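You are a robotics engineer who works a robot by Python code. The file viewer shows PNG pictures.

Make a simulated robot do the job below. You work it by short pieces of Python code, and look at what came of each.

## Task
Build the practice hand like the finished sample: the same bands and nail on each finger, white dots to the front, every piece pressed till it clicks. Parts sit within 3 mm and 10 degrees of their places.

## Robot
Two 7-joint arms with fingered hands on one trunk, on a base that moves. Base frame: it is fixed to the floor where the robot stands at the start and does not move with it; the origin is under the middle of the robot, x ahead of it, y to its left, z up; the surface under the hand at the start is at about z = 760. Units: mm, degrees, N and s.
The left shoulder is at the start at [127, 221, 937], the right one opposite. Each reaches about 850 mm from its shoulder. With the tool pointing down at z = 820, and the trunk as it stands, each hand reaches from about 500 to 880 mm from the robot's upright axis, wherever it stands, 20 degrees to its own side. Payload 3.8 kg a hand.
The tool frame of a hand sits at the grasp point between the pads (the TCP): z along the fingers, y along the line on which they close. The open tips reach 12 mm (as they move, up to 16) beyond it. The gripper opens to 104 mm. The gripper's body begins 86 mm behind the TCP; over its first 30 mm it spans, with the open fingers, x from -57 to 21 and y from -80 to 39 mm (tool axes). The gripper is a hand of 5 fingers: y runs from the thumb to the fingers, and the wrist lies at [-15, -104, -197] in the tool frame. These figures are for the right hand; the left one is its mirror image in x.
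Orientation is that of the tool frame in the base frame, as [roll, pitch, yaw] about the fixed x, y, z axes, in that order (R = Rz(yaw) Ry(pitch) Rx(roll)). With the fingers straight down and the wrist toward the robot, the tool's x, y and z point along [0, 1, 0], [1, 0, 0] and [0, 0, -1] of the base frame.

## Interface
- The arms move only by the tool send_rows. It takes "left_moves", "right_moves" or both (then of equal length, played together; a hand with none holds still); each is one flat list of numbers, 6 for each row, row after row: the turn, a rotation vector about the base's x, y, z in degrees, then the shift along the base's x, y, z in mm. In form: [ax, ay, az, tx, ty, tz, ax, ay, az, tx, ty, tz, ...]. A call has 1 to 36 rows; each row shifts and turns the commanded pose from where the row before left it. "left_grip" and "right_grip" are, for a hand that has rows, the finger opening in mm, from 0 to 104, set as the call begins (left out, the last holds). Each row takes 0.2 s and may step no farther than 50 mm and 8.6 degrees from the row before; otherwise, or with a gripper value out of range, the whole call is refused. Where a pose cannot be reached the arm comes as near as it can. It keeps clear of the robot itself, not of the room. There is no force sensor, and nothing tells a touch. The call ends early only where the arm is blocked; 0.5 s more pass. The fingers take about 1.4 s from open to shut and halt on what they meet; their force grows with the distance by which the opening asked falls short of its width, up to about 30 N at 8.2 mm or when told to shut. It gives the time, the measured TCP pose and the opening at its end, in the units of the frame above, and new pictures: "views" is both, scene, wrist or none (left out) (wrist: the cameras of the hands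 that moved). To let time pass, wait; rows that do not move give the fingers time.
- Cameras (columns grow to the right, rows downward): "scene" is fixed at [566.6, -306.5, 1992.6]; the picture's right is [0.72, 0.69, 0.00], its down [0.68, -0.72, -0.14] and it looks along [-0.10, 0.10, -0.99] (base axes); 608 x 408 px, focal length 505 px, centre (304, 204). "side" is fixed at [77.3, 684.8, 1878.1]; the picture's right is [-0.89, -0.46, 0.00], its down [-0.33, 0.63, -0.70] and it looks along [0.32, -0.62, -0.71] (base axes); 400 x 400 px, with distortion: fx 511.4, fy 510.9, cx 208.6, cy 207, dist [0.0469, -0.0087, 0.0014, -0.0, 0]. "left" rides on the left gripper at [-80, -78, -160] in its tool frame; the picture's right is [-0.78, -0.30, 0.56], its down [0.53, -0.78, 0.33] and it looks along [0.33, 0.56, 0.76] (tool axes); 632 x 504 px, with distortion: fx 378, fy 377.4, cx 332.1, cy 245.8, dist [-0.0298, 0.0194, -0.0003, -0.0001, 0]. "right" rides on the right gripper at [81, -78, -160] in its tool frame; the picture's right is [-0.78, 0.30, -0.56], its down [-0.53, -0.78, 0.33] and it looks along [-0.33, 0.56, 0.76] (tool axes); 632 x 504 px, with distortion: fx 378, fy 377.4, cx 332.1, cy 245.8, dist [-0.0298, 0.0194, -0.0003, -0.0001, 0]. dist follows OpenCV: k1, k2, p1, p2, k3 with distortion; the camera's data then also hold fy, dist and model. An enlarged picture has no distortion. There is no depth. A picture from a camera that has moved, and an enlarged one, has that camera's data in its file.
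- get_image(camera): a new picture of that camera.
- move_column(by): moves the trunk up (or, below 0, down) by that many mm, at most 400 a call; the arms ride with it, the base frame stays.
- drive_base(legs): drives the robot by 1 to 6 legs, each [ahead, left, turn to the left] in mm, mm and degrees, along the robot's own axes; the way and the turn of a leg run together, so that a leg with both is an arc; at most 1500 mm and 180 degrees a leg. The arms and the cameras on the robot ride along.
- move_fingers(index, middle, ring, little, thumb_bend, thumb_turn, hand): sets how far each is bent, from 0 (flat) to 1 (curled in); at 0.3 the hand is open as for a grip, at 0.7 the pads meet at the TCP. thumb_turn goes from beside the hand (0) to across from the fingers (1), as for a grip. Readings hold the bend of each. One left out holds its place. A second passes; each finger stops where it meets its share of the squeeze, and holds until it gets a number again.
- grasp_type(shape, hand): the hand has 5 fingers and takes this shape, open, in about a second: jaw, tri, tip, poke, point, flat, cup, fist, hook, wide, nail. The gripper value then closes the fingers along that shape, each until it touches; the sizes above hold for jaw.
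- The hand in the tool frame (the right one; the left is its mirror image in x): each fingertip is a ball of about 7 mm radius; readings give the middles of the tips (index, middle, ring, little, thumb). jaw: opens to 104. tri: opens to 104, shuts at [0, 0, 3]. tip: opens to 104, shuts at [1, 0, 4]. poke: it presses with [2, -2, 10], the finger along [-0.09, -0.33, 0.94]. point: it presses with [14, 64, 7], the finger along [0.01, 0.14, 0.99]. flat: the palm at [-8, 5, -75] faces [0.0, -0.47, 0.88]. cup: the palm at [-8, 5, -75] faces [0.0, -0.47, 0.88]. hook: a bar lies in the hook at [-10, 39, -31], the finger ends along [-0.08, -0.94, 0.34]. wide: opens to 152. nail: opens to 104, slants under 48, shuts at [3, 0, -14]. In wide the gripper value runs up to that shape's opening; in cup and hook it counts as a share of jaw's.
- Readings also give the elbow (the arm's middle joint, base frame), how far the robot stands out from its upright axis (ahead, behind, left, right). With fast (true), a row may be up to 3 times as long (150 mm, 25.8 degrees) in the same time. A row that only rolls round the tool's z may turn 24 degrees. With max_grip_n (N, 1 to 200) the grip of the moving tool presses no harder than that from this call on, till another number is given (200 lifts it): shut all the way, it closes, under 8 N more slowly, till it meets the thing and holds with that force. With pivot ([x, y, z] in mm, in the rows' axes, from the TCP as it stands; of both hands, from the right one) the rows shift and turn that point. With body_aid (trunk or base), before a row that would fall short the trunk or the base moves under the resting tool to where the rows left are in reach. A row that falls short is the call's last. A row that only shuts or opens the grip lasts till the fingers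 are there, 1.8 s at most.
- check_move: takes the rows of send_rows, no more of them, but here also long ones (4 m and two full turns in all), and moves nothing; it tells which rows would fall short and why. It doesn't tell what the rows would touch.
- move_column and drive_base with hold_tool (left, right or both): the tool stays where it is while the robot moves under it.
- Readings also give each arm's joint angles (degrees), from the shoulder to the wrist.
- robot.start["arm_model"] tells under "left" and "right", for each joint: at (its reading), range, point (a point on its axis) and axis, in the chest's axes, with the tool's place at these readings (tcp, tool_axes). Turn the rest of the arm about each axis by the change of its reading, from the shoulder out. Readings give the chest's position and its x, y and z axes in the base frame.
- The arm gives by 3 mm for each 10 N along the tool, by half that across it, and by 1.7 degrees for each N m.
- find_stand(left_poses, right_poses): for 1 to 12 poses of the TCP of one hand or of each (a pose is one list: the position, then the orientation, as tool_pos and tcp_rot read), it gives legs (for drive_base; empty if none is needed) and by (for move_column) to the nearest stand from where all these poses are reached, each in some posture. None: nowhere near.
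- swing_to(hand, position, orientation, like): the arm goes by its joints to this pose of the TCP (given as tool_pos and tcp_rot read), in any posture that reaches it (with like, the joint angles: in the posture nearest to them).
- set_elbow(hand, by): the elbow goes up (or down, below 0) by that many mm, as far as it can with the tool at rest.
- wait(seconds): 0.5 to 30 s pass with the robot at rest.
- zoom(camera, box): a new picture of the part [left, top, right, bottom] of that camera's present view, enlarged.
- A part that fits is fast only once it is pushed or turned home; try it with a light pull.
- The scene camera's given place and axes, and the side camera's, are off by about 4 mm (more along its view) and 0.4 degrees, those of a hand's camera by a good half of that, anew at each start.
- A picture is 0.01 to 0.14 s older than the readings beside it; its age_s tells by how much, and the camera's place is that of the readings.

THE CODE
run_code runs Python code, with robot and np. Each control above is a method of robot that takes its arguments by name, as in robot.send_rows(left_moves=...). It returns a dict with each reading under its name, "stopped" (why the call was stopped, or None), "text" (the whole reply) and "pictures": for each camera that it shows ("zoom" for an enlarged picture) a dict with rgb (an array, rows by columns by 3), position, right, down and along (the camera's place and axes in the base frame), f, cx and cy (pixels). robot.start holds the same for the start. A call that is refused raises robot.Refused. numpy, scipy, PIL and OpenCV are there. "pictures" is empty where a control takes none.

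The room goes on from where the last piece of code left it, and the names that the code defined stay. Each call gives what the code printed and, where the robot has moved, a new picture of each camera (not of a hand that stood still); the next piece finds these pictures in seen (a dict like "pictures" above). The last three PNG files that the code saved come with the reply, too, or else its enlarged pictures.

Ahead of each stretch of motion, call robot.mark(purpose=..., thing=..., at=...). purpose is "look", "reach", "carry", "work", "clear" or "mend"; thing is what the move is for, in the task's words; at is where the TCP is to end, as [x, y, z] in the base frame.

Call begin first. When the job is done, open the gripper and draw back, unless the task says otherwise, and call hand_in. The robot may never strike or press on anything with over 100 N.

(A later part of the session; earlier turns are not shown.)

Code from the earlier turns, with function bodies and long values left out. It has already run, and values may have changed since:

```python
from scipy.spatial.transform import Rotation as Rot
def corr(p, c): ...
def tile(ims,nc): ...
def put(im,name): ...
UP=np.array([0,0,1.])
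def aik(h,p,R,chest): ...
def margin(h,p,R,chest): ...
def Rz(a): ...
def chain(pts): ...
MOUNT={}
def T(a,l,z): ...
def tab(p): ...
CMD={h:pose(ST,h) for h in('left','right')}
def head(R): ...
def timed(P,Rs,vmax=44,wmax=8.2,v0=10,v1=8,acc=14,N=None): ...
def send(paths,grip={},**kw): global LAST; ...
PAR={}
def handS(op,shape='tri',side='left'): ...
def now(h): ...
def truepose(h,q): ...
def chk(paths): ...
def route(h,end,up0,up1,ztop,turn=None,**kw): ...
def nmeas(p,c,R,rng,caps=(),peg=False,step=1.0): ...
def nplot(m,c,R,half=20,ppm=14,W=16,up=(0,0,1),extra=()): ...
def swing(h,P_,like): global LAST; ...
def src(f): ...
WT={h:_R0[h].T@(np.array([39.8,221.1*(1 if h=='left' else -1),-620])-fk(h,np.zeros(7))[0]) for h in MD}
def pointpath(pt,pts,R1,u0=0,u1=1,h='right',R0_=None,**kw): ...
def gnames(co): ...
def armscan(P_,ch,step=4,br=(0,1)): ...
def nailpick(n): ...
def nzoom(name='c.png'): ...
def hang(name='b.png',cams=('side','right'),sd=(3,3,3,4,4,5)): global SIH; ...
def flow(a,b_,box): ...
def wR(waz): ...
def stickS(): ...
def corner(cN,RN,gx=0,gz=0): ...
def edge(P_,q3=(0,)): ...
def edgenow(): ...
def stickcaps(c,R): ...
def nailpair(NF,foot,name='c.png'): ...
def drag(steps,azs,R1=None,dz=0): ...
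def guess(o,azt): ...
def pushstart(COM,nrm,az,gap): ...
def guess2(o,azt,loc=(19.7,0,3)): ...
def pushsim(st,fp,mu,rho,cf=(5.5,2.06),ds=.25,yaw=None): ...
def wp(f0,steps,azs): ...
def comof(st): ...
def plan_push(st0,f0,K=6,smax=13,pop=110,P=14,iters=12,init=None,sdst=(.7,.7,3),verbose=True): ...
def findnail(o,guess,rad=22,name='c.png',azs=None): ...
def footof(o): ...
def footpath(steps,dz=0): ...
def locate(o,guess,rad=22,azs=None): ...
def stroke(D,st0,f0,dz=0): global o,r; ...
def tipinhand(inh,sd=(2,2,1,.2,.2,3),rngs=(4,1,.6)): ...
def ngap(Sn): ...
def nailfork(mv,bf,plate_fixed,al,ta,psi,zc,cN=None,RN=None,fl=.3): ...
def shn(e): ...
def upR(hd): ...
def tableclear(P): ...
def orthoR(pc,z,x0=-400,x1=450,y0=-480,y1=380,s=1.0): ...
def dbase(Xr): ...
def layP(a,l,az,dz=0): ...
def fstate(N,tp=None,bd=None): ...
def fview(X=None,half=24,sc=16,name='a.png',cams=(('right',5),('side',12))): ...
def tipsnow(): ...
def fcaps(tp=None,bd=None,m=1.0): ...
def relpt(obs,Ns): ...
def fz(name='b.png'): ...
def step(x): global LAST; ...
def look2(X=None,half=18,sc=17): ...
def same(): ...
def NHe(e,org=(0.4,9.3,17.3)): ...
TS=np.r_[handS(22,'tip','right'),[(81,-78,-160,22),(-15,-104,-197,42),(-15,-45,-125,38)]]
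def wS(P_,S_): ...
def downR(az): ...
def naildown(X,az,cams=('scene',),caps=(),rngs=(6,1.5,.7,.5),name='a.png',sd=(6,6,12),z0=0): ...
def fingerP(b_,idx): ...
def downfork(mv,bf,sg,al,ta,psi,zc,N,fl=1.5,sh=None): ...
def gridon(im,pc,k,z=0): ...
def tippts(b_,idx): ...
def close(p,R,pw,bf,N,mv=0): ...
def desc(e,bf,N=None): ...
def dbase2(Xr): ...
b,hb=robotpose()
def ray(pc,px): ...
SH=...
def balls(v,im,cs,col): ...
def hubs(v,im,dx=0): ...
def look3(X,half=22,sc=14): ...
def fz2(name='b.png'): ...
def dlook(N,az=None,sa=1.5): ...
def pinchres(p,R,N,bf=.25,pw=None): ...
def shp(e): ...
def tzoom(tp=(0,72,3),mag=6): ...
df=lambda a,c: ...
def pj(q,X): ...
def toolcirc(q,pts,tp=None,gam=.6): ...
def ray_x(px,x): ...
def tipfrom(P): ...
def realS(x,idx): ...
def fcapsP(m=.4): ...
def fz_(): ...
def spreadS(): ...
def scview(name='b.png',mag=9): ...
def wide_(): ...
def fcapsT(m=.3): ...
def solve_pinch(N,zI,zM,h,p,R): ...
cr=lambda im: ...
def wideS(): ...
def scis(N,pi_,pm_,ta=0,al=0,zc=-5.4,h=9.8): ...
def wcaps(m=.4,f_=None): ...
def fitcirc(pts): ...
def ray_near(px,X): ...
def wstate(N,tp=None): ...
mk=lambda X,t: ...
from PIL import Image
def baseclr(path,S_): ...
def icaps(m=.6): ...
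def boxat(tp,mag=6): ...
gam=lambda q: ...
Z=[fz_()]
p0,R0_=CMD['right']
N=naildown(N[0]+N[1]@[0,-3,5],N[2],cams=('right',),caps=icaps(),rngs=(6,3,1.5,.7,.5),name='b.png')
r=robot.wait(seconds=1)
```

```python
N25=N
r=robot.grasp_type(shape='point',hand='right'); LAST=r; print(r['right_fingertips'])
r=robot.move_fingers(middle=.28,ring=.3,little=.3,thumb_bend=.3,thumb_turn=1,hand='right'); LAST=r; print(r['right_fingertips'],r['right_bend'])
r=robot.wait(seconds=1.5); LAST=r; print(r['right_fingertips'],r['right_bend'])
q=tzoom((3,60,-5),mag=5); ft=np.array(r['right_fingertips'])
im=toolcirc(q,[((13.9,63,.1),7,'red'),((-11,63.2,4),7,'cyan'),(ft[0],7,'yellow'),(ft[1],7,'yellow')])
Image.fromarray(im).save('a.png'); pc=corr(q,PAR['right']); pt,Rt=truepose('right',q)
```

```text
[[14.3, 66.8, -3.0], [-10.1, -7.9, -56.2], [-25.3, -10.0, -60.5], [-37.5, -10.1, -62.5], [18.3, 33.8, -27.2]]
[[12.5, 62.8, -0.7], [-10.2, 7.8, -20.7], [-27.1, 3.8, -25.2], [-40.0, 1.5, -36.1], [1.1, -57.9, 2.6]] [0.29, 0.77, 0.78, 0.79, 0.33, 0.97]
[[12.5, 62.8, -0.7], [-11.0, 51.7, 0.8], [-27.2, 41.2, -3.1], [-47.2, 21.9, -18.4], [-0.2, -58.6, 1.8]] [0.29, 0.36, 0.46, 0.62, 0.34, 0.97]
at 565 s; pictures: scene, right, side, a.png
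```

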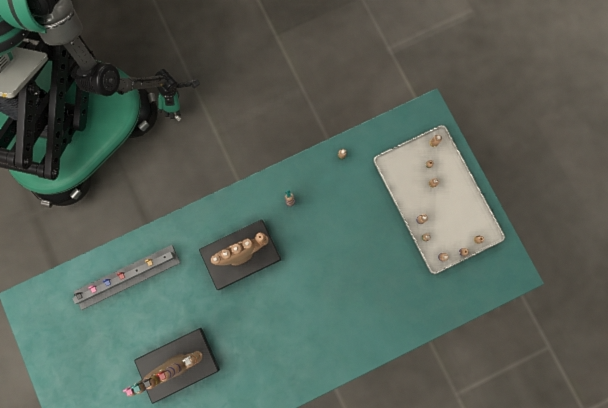

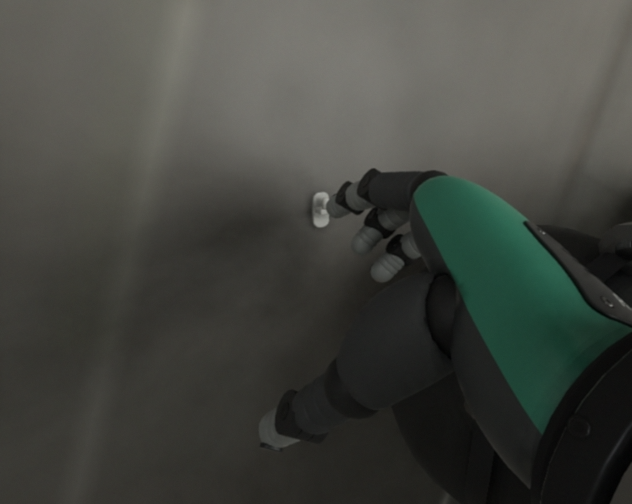

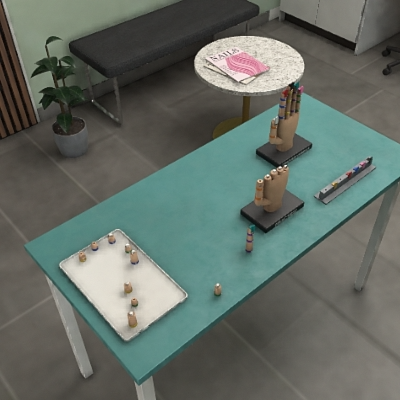

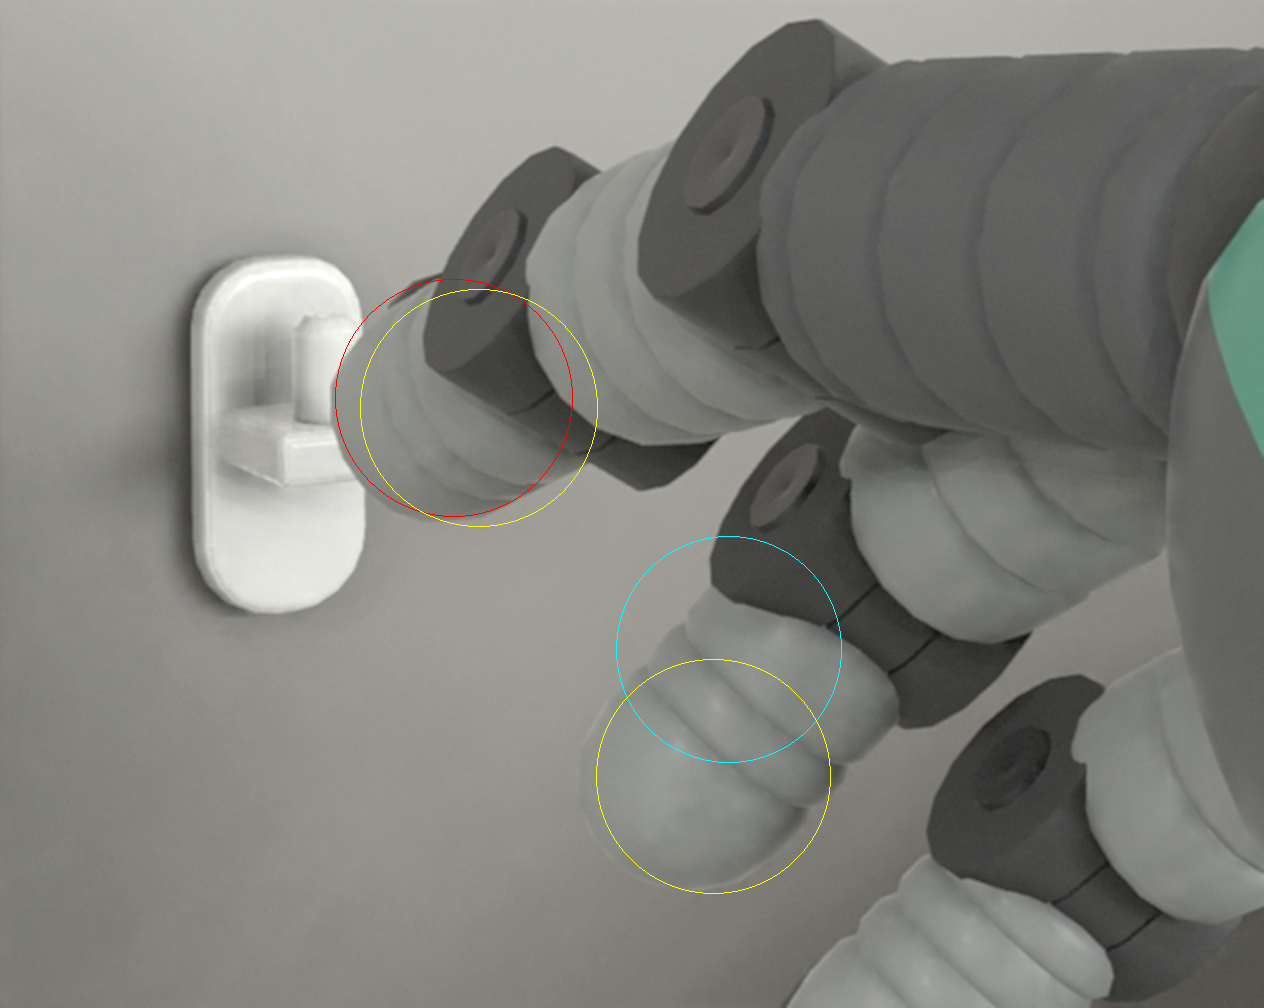

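```python
N=N25
PI_=np.array([[11,25.2,-77.8],[13.2,53,-40],[13.9,60.8,-15.6],[14.1,63,.1]]); pI=PI_[3].copy(); pM=fingerP(.275,0)[3]; pm=(pI+pM)/2; print(pM)
SJ=np.r_[np.array(chain([(11,25,-78,10),(13,53,-40,9),(14,63,0,7.2)])+chain([(-9.5,25,-77,10),(-11,60,-40,9),(-11,63,4,7.2)])+chain([(-28,25,-78,10),(-28,56,-40,9),(-28,60,1,7.2)])+chain([(-46,22,-84,10),(-43,57,-19,7.2)])+chain([(3,-27,-78,19),(0,-55,-40,12),(0,-60,2,8)])),wideS()[-1:],np.array(sum([chain([(x,24,-80,15),(x,-40,-118,17)]) for x in(8,-10,-28,-44)],[])+chain([(-15,-45,-125,38),(-15,-104,-197,42)]))]
for ta in (-10,-5,0,5,10,15):
  for al in (0,-3):
    p1,R1=scis(N,pI,pM,ta,al,1.9,10.2)
    print(ta,al,'head',round(head(R1),1),'D',round(np.linalg.norm(p1+R1@WT['right']-SH),1),'base',baseclr([(p1,R1)],SJ),'tcp',tab(p1),[(N[1].T@(p1+R1@t-N[0])).round(1) for t in (pI,pM)], aik('right',p1,R1) if 0 else '')
```

```text
[-11.    64.03   3.9 ]
-10 0 head 15.0 D 626.9 base [20] tcp [-223.55 -293.03   60.27] [array([ -0.4, -12.7,   1.9]), array([-0.4, 12.7,  1.9])] 
-10 -3 head 12.0 D 630.1 base [24] tcp [-224.28 -290.93   60.15] [array([  0.3, -12.7,   2. ]), array([-1.1, 12.7,  1.8])] 
-5 0 head 15.3 D 619.1 base [21] tcp [-227.55 -294.38   56.67] [array([ -0.4, -12.7,   1.9]), array([-0.4, 12.7,  1.9])] 
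-5 -3 head 12.6 D 622.4 base [25] tcp [-228.27 -292.28   56.54] [array([  0.3, -12.7,   2. ]), array([-1.1, 12.7,  1.8])] 
0 0 head 15.6 D 614.0 base [12] tcp [-231.23 -295.62   52.72] [array([ -0.4, -12.7,   1.9]), array([-0.4, 12.7,  1.9])] 
0 -3 head 13.1 D 617.3 base [18] tcp [-231.94 -293.51   52.59] [array([  0.3, -12.7,   1.9]), array([-1.1, 12.7,  1.9])] 
5 0 head 15.8 D 611.6 base [1] tcp [-234.57 -296.74   48.44] [array([ -0.4, -12.7,   1.9]), array([-0.4, 12.7,  1.9])] 
5 -3 head 13.4 D 614.9 base [6] tcp [-235.27 -294.63   48.31] [array([  0.3, -12.7,   1.8]), array([-1.1, 12.7,  2. ])] 
10 0 head 15.9 D 612.0 base [-11] tcp [-237.55 -297.75   43.87] [array([ -0.4, -12.7,   1.9]), array([-0.4, 12.7,  1.9])] 
10 -3 head 13.7 D 615.3 base [-5] tcp [-238.23 -295.63   43.74] [array([  0.3, -12.7,   1.8]), array([-1.1, 12.7,  2. ])] 
15 0 head 16.0 D 615.2 base [-20] tcp [-240.13 -298.62   39.04] [array([ -0.4, -12.7,   1.9]), array([-0.4, 12.7,  1.9])] 
15 -3 head 13.9 D 618.5 base [-12] tcp [-240.81 -296.5    38.92] [array([  0.2, -12.7,   1.7]), array([-1. , 12.7,  2.1])]
at 565 s; pictures: none, as the robot has not moved
```

```python
pF,RF=scis(N,pI,pM,-3,0,1.9,10.2)
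offm=T(1.2,-.7,-2.3)-T(0,0,0) if False else None
offc=np.array([-.3,-.6,-2.3])
tgt=pF+UP*14-offc
path=pointpath(pm,[tgt+RF@pm+UP*10,tgt+RF@pm],RF,vmax=15,wmax=6); print(len(path),chk({'right':path}),baseclr(path,SJ),[round((SJ[:,:3]@R_.T+p_)[:,2].min()) for p_,R_ in path])
robot.mark(purpose='mend',thing='white nail',at=[float(v) for v in pF])
r=send({'right':path}); print(r['right_fingertips'],r['right_bend'])
r=robot.wait(seconds=1); LAST=r; print(r['right_fingertips'],r['right_bend'])
N=naildown(N[0],N[2],cams=('right',),caps=icaps(),rngs=(3,1.5,.7,.5),name='b.png')
q=tzoom((3,60,-5),mag=5); ft=np.array(r['right_fingertips'])
im=toolcirc(q,[(pI,7,'red'),(pM,7,'cyan'),(ft[1],7,'yellow')])
Image.fromarray(im).save('a.png'); pc=corr(q,PAR['right']); pt,Rt=truepose('right',q)
pn,Rn=now('right'); print([(N[1].T@(pn+Rn@t-N[0])).round(1) for t in (pI,pM)])
```

```text
8 True [16, 17, 18, 19, 20, 18, 12, 10] [50, 47, 44, 41, 38, 35, 31, 27]
right t 567.3 tab [-228.72 -294.35   69.9 ] head 15.9 err [ 0.27 -0.13 -1.53] rot [0.14 0.1  0.29] open 107.8 q [  9.  15.  -0.  40.  51. -30.  78.] chest z 889.5
[[13.9, 62.8, -0.3], [-10.4, 61.7, 4.0], [-27.0, 58.9, 0.1], [-43.9, 47.8, -15.4], [-0.2, -58.6, 1.8]] [0.29, 0.28, 0.3, 0.41, 0.34, 0.97]
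[[13.9, 62.8, -0.3], [-10.4, 61.7, 4.0], [-27.0, 58.9, 0.1], [-43.8, 52.0, -16.8], [-0.2, -58.6, 1.8]] [0.29, 0.28, 0.3, 0.34, 0.34, 0.97]
('right',) nail [-182.91 -283.28    9.8 ] top end az (table) -160.9
[array([-15.1, -13.4,   2.9]), array([-15. ,  12. ,   3.1])]
at 568 s; pictures: scene, right, side, b.png, a.png
```

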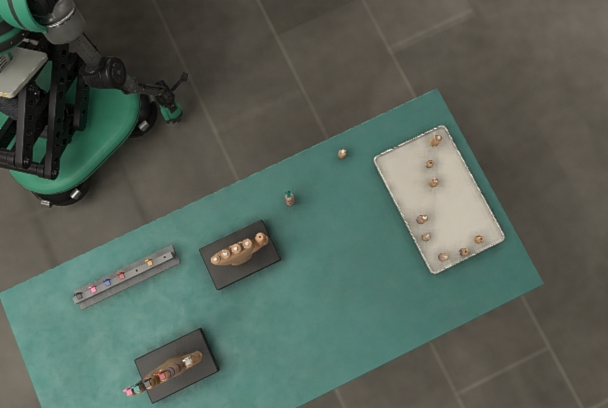

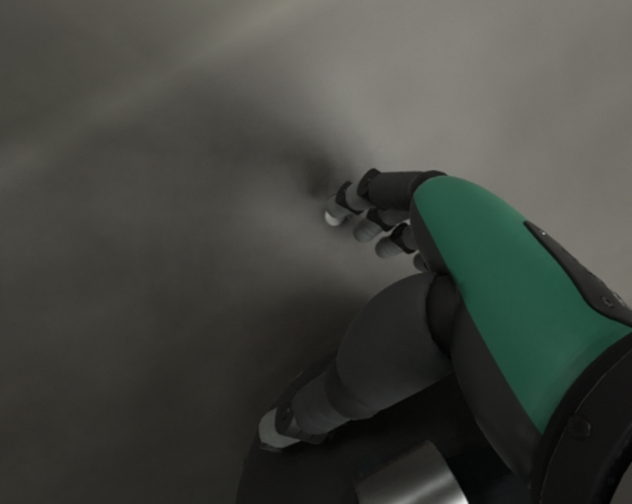

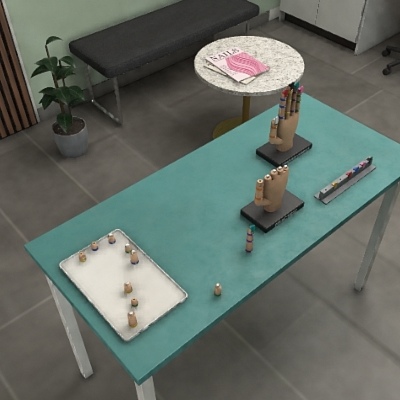

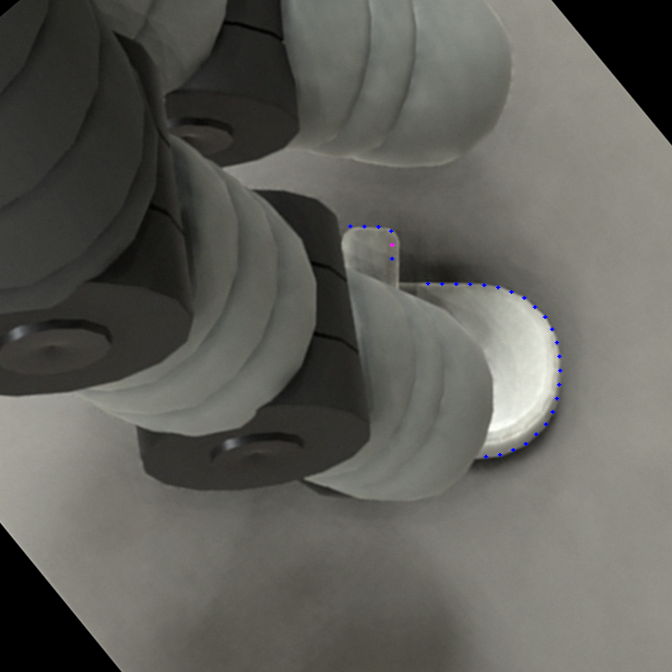

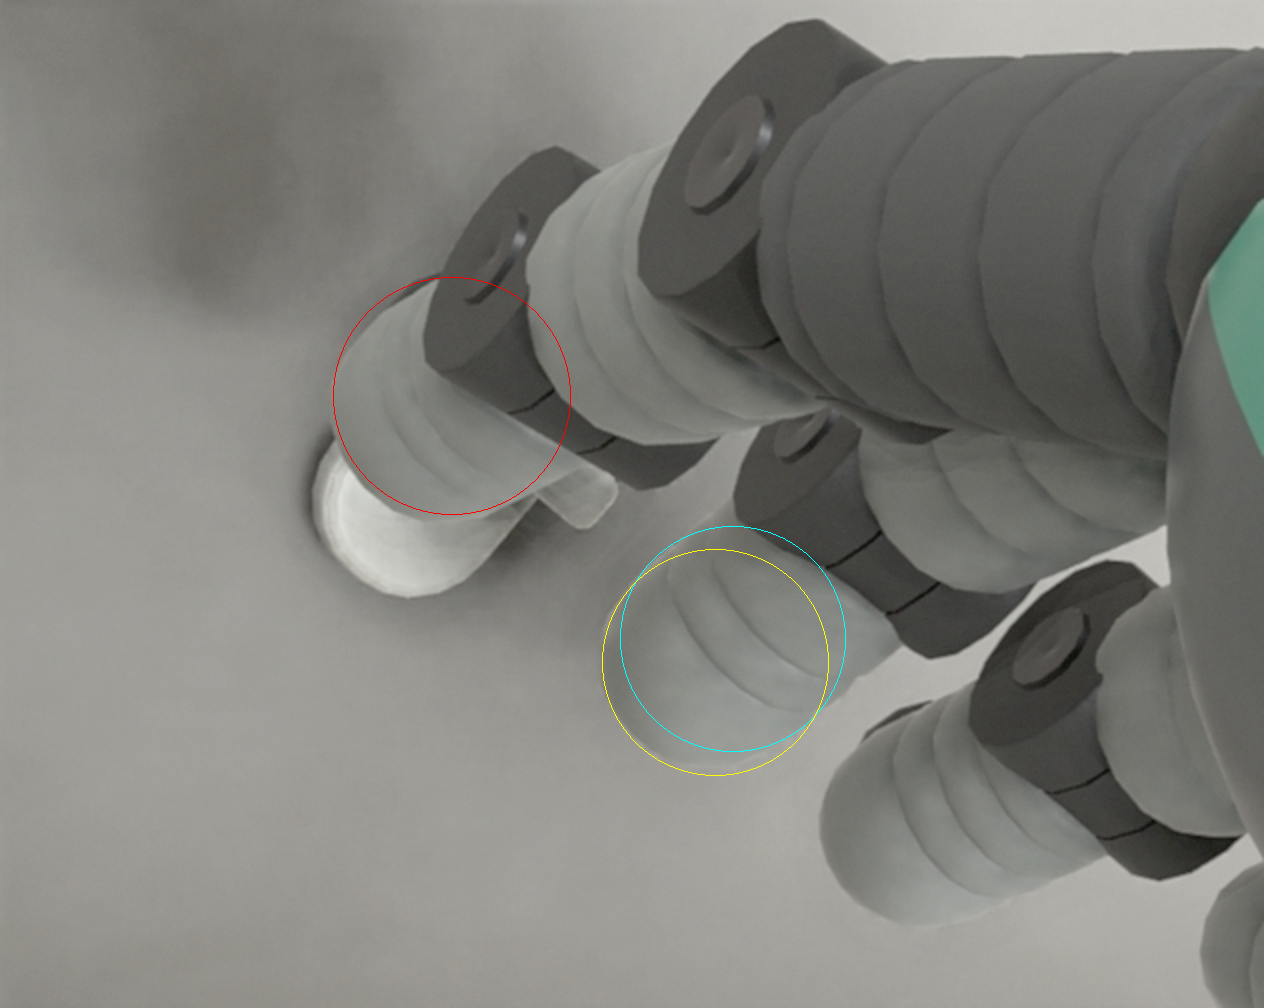

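```python
pM=np.array([-10.8,62.8,4.7]); pm=(pI+pM)/2
def relfork(N,zt):
    """fingertips in nail axes, with the hand's height taken as zt (nail slid along the view ray)"""
    pn,Rn=now('right'); cam=pn+Rn@MOUNT['right'][0]; dz=pn[2]-zt; X=N[0]+(cam-N[0])*(dz/(cam[2]-N[0][2]))
    o=[N[1].T@(pn+Rn@t-X) for t in (pI,pM)]; print('tips in nail axes',[x.round(2) for x in o],'h',[round(9.8-x[0],1) for x in o],'dz',round(dz,2)); return o,Rn
o,Rn=relfork(N,CMD['right'][0][2]-2.2)
want=[np.array([-.4-8,-12.6,2.3]),np.array([-.4-8,12.6,1.5])]
def forkfix(o,want,N):
    d0=N[1]@(o[1]-o[0]); d1=N[1]@(want[1]-want[0]); ax=np.cross(d0,d1)/np.linalg.norm(d0)/np.linalg.norm(d1); dR=Rot.from_rotvec(ax).as_matrix(); dx=N[1]@((want[0]+want[1])-(o[0]+o[1]))/2
    p0,R0_=CMD['right']; R1=dR@R0_; print('turn',np.degrees(ax).round(1),'shift',(N[1].T@dx).round(2)); return p0+R0_@pm+dx,R1
X1,R1=forkfix(o,want,N)
path=pointpath(pm,[X1],R1,vmax=4,wmax=1.5); print(len(path),chk({'right':path}),np.linalg.norm(X1-UP*8-R1@pm+R1@WT['right']-SH))
r=send({'right':path})
N=naildown(N[0],N[2],cams=('right',),caps=icaps(),rngs=(3,1.5,.7,.5),name='b.png')
o,Rn=relfork(N,CMD['right'][0][2]-2.2)
FB=boxat((2,62,3)); Image.fromarray(gam(fz_())).resize((1264,1008),Image.BICUBIC).save('a.png')
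```

```text
tips in nail axes [array([-14.54, -13.12,   2.93]), array([-14.72,  12.15,   4.56])] h [np.float64(24.3), np.float64(24.5)] dz 0.55
turn [0.4 0.  5.5] shift [ 6.23  0.49 -1.85]
4 True 614.6187588816837
right t 569.3 tab [-224.76 -300.02   62.6 ] head 21.2 err [ 0.76 -1.65 -2.6 ] rot [-0.01 -0.27  0.03] open 107.9 q [ 11.  15.  -2.  36.  52. -29.  72.] chest z 889.5
('right',) nail [-182.97 -283.07    9.8 ] top end az (table) -164.1
tips in nail axes [array([ -8.49, -12.47,   2.75]), array([-8.57, 12.76,  0.64])] h [np.float64(18.3), np.float64(18.4)] dz -0.03
at 569 s; pictures: scene, right, side, b.png, a.png
```

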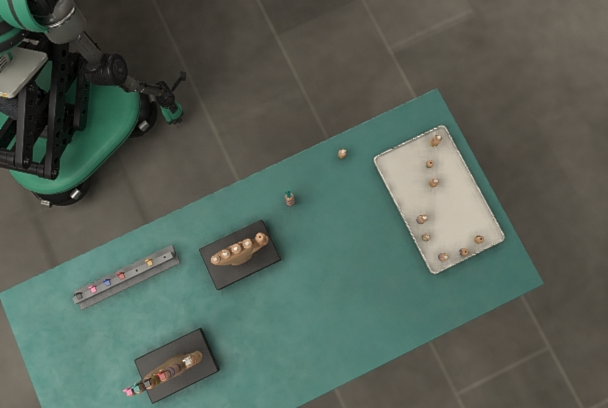

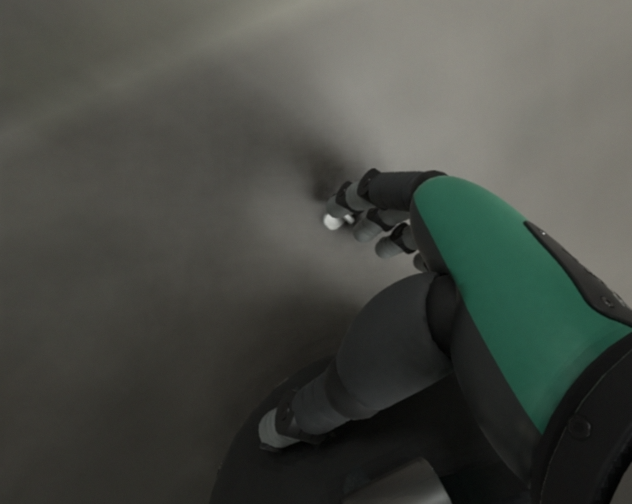

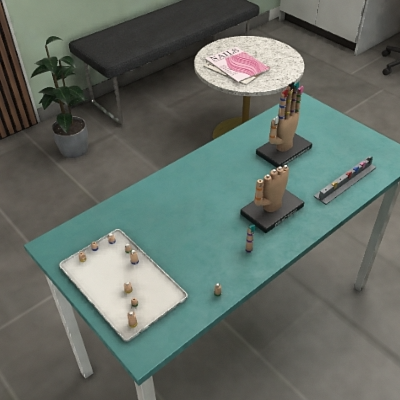

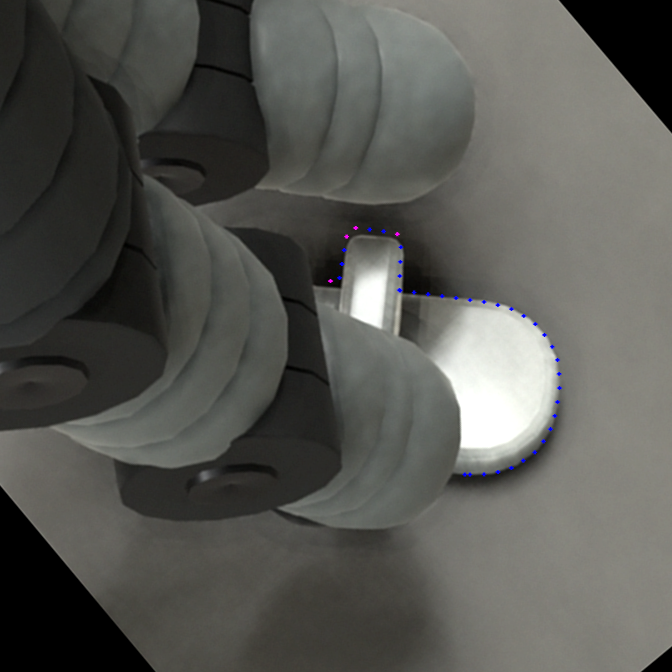

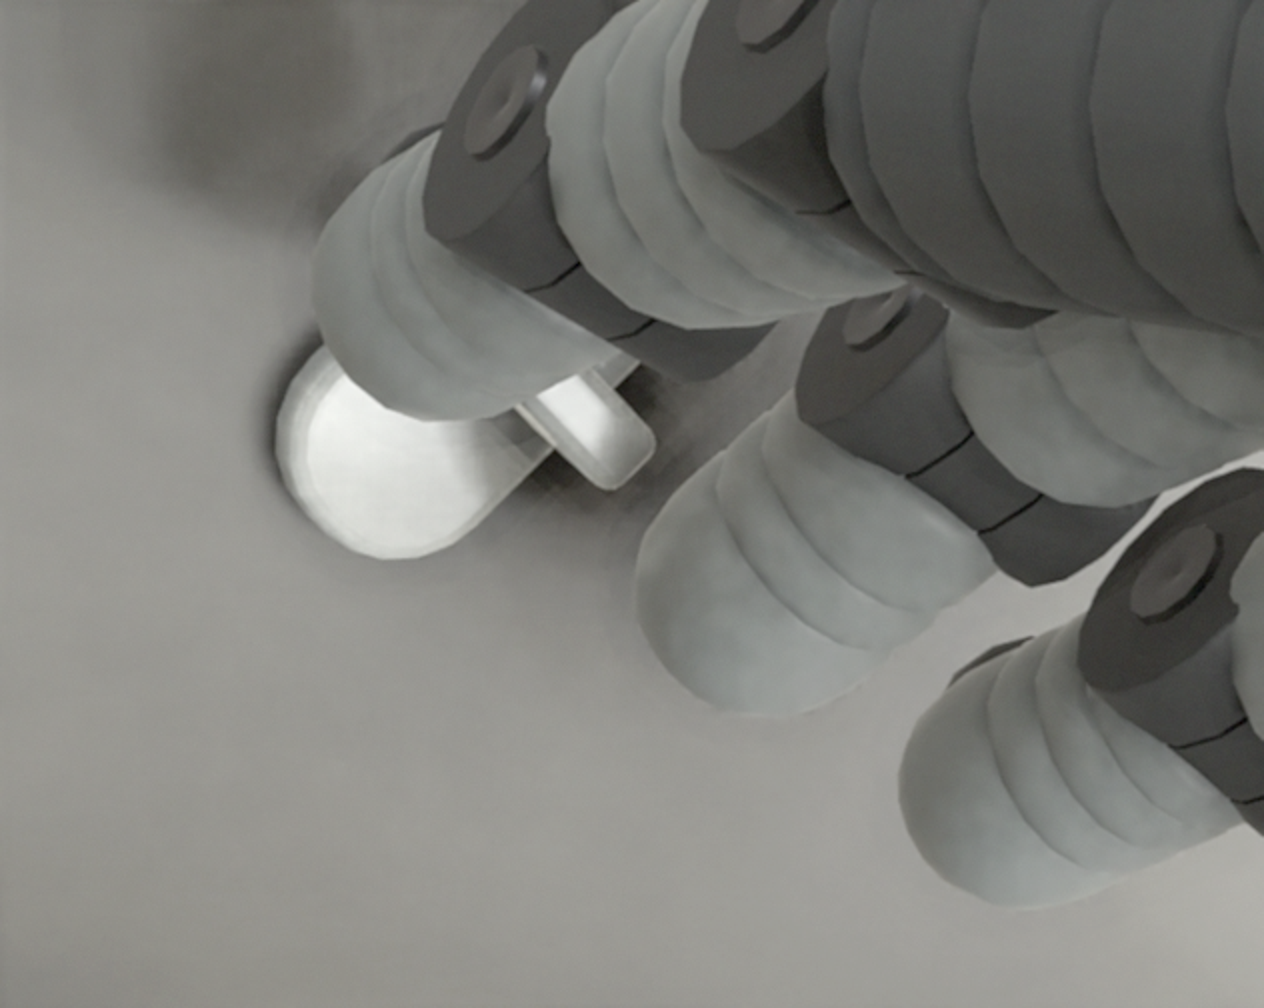

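```python
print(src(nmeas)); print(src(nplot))
Na=naildown(N[0],N25[2],cams=('right',),caps=icaps(),rngs=(1.5,.7,.5),name='a.png',sd=(6,6,.05))
o,Rn=relfork(Na,CMD['right'][0][2]-2.2)
Nb=naildown(N[0],N25[2],cams=('right',),caps=icaps(),rngs=(1.5,.7,.5),name='b.png')
o,Rn=relfork(Nb,CMD['right'][0][2]-2.2)
```

```text
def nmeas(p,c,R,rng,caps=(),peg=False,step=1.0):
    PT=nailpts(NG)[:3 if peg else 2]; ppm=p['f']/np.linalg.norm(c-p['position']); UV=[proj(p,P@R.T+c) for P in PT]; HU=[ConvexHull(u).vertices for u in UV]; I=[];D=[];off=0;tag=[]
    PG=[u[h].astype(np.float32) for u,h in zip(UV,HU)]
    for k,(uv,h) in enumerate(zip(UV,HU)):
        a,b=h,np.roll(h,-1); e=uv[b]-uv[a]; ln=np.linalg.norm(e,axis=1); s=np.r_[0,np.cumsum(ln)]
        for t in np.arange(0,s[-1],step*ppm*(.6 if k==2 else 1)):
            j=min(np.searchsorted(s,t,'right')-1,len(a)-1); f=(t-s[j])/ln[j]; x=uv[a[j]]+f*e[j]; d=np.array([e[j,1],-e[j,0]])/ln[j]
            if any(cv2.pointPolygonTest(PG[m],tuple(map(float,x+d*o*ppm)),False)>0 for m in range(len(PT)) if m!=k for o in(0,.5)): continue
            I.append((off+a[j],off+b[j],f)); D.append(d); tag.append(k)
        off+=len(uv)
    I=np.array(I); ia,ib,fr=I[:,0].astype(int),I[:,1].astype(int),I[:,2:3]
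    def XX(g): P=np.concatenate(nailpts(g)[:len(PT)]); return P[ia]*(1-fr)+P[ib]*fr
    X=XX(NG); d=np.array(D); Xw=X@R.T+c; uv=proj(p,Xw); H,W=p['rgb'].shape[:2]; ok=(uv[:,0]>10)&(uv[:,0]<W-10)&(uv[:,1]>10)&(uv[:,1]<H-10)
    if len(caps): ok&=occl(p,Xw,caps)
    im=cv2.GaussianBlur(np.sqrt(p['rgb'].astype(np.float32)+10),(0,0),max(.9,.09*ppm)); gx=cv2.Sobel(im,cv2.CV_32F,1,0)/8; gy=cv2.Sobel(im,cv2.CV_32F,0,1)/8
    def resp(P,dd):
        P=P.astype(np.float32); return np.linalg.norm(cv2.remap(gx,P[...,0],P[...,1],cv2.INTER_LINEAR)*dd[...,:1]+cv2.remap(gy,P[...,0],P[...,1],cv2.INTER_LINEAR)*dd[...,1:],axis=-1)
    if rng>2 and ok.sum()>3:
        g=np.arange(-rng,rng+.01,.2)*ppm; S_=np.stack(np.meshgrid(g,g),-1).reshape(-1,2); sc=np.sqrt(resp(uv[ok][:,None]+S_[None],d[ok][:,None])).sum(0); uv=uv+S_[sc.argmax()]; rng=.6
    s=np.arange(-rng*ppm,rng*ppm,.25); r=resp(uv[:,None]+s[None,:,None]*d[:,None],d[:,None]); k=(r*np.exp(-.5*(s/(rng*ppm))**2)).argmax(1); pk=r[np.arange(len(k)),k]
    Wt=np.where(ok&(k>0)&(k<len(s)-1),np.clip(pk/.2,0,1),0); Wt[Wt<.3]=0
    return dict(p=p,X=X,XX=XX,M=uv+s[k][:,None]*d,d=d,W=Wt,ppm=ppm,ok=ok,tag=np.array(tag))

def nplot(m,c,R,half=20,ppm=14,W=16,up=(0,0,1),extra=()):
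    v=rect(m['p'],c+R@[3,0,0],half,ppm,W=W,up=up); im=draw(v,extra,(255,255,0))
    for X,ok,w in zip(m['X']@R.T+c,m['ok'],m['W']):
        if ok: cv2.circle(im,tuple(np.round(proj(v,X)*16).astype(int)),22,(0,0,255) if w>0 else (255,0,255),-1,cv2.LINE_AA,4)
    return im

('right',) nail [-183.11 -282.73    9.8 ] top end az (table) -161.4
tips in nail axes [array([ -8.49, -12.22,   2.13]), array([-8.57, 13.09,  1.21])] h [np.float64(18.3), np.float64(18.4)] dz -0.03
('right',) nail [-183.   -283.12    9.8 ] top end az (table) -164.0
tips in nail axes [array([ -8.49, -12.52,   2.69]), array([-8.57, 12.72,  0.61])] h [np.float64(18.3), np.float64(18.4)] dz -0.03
at 569 s; pictures: a.png, b.png
```

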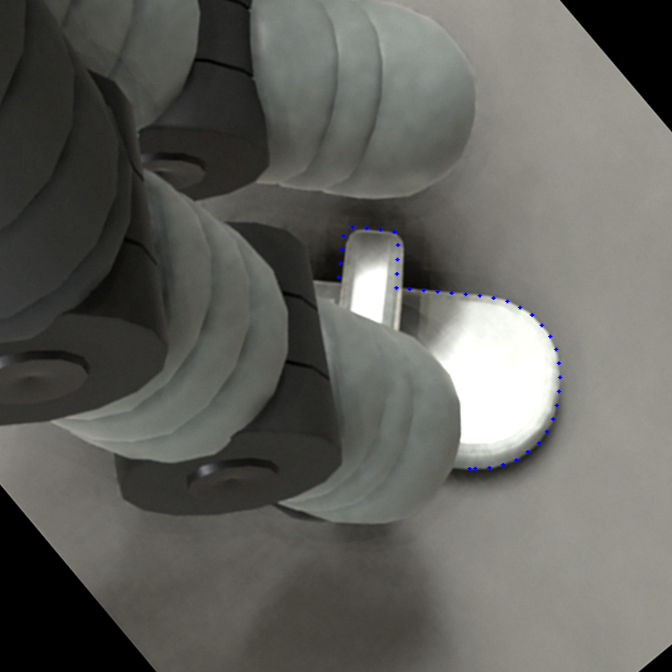

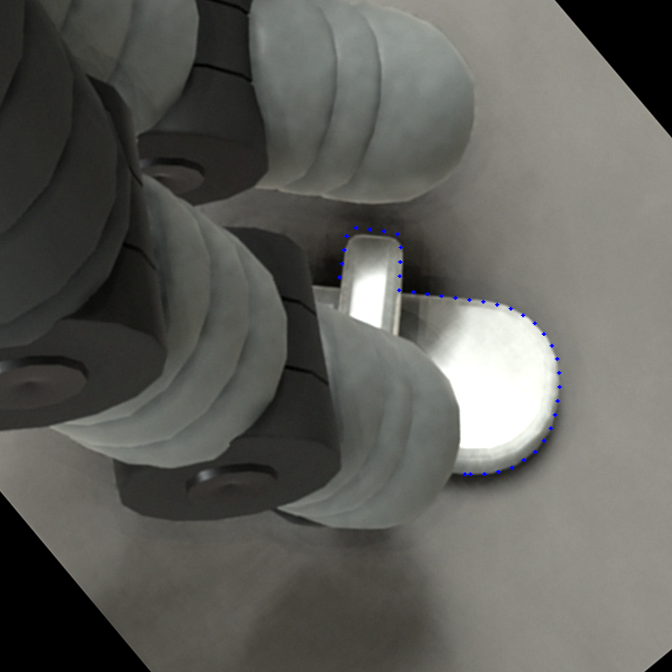

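```python
N=Na; p0,R0_=CMD['right']; py=N[1][:,1]; pz=N[1][:,2]; d=-py*.35+pz*.2
path=[(p0+d-UP*k,R0_) for k in (1.5,4,6.3,8)]; print(chk({'right':path}))
Z=[fz_()]
r=send({'right':path}); print(r['right_fingertips'][:3]); Z.append(fz_())
r=robot.grasp_type(shape='jaw',hand='right'); LAST=r; print(r['right_fingertips'][:3],r['right_opening']); Z.append(fz_())
for k in range(3):
    r=robot.wait(seconds=1); LAST=r; print(r['right_fingertips'][:3]); Z.append(fz_())
put(tile([gam(z) for z in Z],3),'a.png')
```

```text
True
right t 570.4 tab [-227.09 -298.65   54.2 ] head 21.1 err [-1.27 -0.56 -3.  ] rot [-0.01 -0.27 -0.07] open 107.9 q [ 16.  14.  -1.  28.  55. -27.  65.] chest z 889.5
[[13.9, 62.8, -0.3], [-10.4, 61.7, 4.0], [-27.0, 58.9, 0.1]]
[[9.3, 59.2, 2.9], [-12.7, 58.9, 3.7], [-27.0, 58.9, 0.1]] 96.0
[[3.1, 46.9, 4.7], [-9.1, 62.3, 1.9], [-27.0, 58.9, 0.1]]
[[7.0, 56.1, 3.0], [-10.6, 53.2, 5.0], [-27.0, 58.9, 0.1]]
[[6.8, 57.8, 3.2], [-10.7, 59.2, 4.6], [-27.0, 58.9, 0.1]]
at 576 s; pictures: scene, right, side, a.png
```

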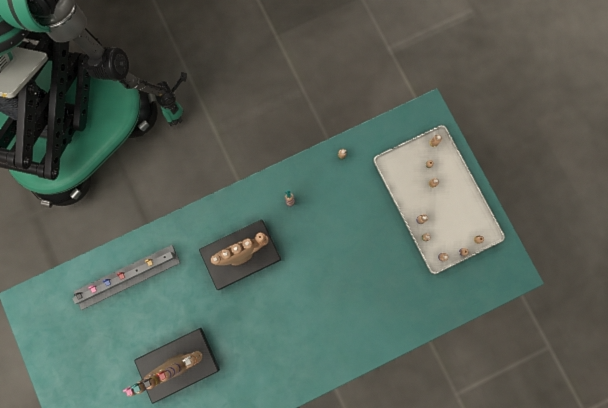

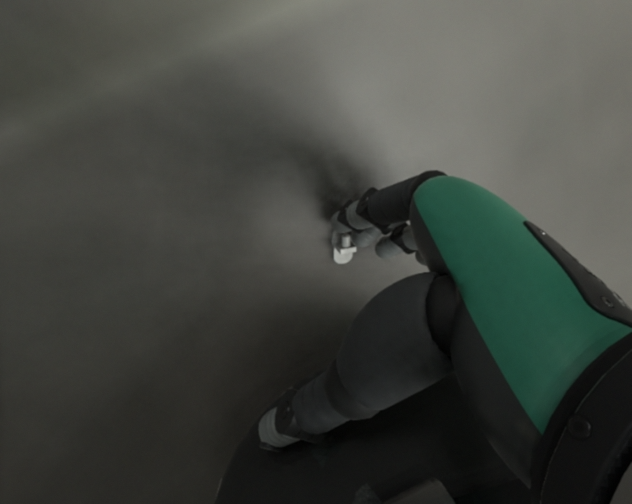

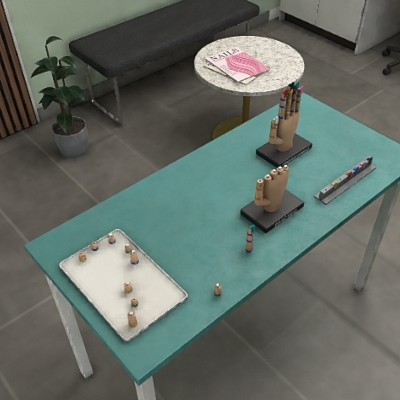

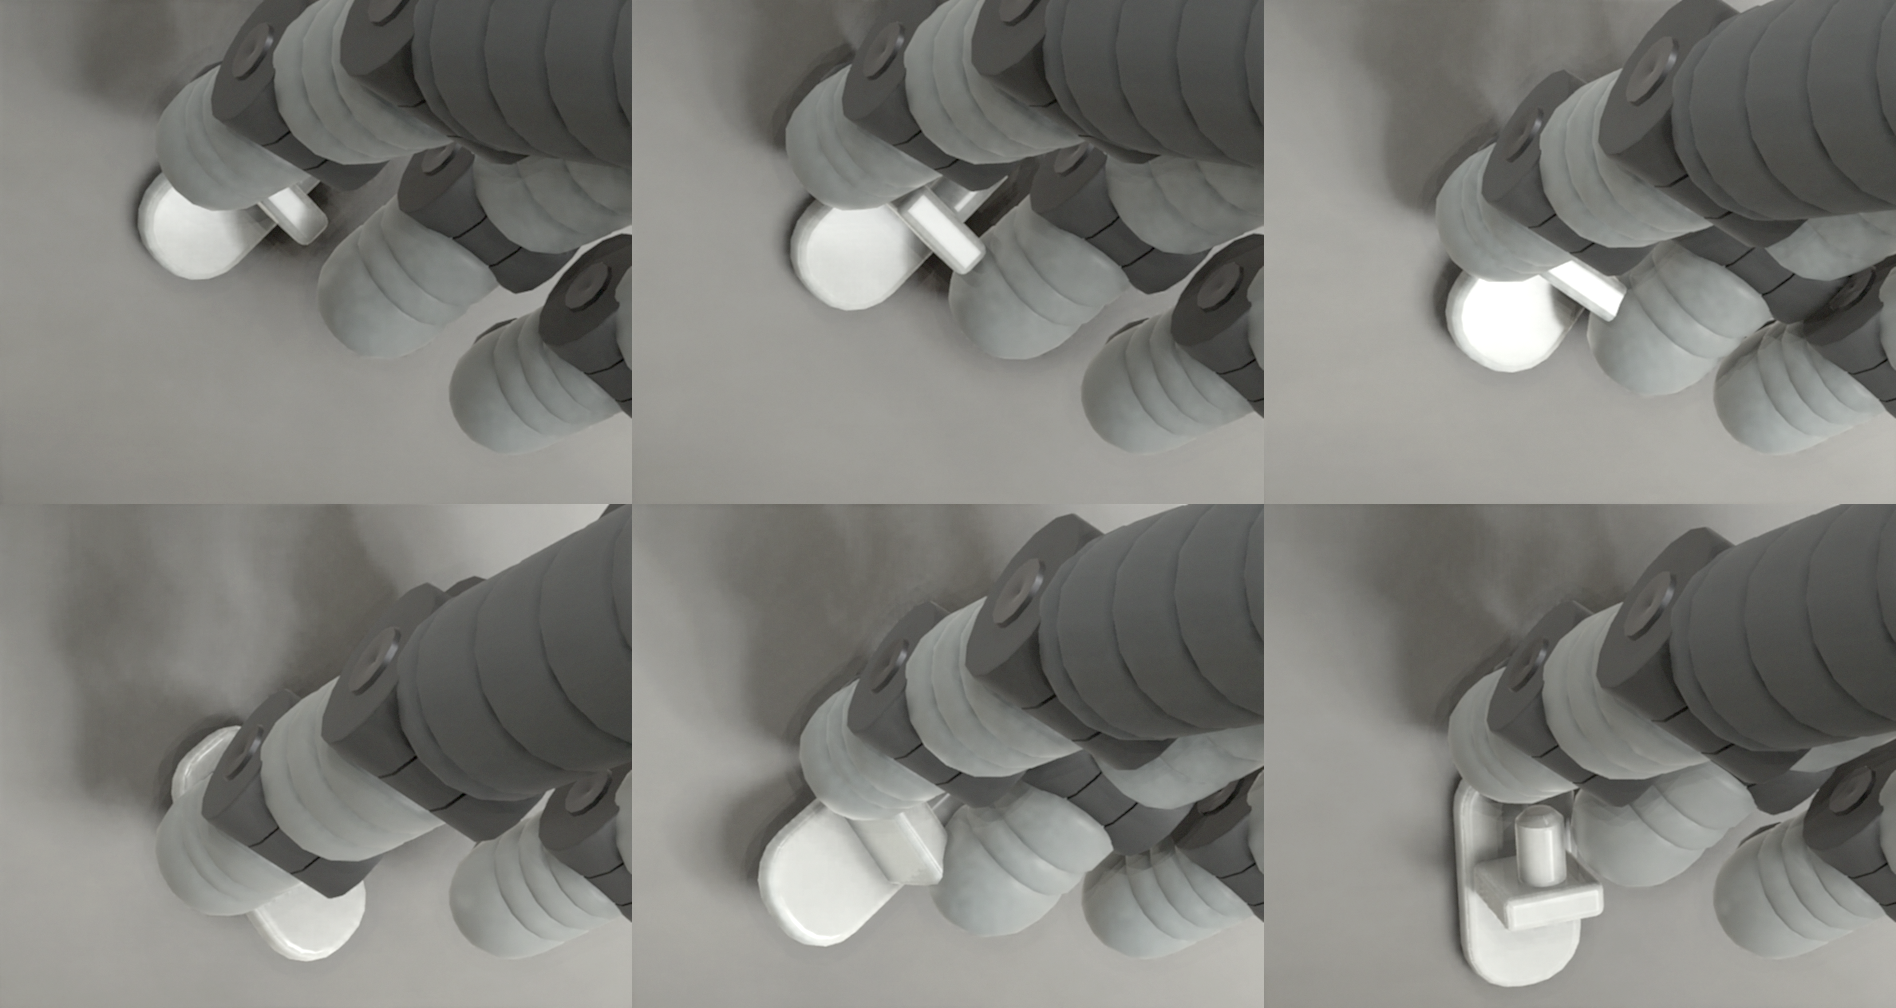

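```python
p0,R0_=CMD['right']
robot.mark(purpose='mend',thing='white nail',at=[float(v) for v in p0+UP*28])
r=send({'right':[(p0+UP*k,R0_) for k in (5,14,23,28)]})
PI_=np.array([[11,25.2,-77.8],[8.7,46.0,-35],[7.2,55.3,-10.7],[6.7,59.4,3.6]]); pI=PI_[3].copy(); pM=fingerP(.2,0)[3]; pm=(pI+pM)/2
X0=N[0]+N[1]@[0,4,13]
N=naildown(X0,N[2]+45,cams=('right',),caps=icaps(),rngs=(9,3,1.5,.7,.5),name='b.png',sd=(10,10,25))
def rob(X): return (np.array(X)-np.r_[b[:2],0])@Rz(hb)
def unrob(X): return Rz(hb)@np.array(X,float)+np.r_[b[:2],0]
print('nail robot frame',rob(N[0]).round(0),'left',rob(CMD['left'][0]).round(0),head(CMD['left'][1]),LAST['left_joint angles'])
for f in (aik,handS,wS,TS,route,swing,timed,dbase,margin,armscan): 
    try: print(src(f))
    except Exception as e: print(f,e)
```

```text
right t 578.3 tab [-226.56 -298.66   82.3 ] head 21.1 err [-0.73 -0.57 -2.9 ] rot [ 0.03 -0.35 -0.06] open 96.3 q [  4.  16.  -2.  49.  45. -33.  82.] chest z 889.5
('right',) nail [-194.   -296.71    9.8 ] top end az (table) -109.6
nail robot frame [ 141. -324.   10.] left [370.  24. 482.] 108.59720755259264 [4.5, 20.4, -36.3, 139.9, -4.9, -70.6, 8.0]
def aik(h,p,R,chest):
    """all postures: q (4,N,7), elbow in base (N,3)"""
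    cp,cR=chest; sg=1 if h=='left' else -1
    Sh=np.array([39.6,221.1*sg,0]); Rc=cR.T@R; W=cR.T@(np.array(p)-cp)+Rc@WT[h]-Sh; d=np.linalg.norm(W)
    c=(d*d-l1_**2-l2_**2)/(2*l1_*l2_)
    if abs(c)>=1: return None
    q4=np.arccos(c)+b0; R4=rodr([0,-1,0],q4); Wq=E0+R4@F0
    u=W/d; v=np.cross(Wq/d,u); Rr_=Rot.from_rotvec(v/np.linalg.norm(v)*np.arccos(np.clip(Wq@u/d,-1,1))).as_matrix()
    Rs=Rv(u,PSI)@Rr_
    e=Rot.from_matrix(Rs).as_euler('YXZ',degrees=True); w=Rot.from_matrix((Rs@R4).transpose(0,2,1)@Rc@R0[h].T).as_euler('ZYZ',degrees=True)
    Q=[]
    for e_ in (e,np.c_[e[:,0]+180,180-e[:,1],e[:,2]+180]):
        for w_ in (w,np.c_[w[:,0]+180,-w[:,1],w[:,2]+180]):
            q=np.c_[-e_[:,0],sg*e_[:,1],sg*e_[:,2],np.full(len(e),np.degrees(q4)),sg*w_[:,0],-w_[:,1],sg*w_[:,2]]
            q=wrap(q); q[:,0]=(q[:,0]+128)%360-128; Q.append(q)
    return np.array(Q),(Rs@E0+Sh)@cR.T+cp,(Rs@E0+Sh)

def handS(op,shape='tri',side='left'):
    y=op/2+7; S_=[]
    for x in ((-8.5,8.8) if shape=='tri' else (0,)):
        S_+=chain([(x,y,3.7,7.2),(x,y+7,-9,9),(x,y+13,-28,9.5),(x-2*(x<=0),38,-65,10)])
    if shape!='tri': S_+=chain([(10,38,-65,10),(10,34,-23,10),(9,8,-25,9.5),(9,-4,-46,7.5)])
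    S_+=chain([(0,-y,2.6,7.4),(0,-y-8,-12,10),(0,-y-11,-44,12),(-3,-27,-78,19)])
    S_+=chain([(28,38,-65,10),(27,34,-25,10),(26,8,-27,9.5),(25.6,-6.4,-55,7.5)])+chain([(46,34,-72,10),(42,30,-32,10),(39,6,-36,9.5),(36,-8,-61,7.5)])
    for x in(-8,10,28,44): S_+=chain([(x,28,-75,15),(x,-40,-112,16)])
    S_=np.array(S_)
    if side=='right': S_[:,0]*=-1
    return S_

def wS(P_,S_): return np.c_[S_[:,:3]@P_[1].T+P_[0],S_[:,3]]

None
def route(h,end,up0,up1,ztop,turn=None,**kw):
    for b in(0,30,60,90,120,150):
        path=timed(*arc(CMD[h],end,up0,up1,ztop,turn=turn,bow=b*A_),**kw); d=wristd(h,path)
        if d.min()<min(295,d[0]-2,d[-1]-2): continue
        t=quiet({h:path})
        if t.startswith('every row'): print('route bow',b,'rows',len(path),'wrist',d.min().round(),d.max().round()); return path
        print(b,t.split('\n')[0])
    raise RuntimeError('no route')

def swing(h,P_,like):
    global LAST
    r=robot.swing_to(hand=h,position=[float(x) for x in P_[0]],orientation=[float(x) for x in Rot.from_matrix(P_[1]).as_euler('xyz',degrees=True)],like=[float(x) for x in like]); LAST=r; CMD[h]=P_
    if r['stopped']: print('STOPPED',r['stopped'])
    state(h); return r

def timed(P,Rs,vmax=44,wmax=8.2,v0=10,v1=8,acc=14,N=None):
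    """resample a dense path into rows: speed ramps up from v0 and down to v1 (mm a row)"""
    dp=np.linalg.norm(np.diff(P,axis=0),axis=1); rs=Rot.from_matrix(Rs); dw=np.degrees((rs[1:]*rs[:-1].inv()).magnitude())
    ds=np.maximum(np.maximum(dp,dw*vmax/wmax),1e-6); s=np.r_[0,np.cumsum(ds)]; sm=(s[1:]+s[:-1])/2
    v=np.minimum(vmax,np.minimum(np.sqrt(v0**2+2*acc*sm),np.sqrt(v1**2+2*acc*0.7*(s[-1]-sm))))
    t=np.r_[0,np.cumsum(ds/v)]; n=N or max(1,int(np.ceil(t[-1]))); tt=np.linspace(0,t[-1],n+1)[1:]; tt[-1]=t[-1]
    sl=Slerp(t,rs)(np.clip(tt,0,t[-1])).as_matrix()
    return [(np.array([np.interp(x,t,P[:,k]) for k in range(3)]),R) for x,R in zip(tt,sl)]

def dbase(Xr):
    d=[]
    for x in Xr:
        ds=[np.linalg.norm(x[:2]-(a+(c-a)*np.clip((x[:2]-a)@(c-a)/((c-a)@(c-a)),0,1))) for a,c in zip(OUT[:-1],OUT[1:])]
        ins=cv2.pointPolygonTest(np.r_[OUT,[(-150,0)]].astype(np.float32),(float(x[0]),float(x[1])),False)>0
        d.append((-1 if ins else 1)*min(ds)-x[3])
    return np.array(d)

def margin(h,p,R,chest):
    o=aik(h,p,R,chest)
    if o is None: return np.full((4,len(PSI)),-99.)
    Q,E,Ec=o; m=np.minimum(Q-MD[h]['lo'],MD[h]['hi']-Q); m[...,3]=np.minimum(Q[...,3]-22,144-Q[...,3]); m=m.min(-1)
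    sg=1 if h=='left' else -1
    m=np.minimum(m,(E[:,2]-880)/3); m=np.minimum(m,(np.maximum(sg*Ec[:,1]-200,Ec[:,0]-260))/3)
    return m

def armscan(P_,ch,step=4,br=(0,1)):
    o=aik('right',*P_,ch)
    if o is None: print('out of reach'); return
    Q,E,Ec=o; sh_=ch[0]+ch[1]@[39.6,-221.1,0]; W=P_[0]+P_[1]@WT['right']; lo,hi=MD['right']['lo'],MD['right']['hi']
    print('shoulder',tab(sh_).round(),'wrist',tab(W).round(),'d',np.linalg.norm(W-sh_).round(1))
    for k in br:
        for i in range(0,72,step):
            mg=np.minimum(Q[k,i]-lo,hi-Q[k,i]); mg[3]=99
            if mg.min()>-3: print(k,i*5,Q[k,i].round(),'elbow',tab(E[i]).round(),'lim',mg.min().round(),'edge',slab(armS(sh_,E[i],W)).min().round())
at 579 s; pictures: scene, right, side, b.png
```

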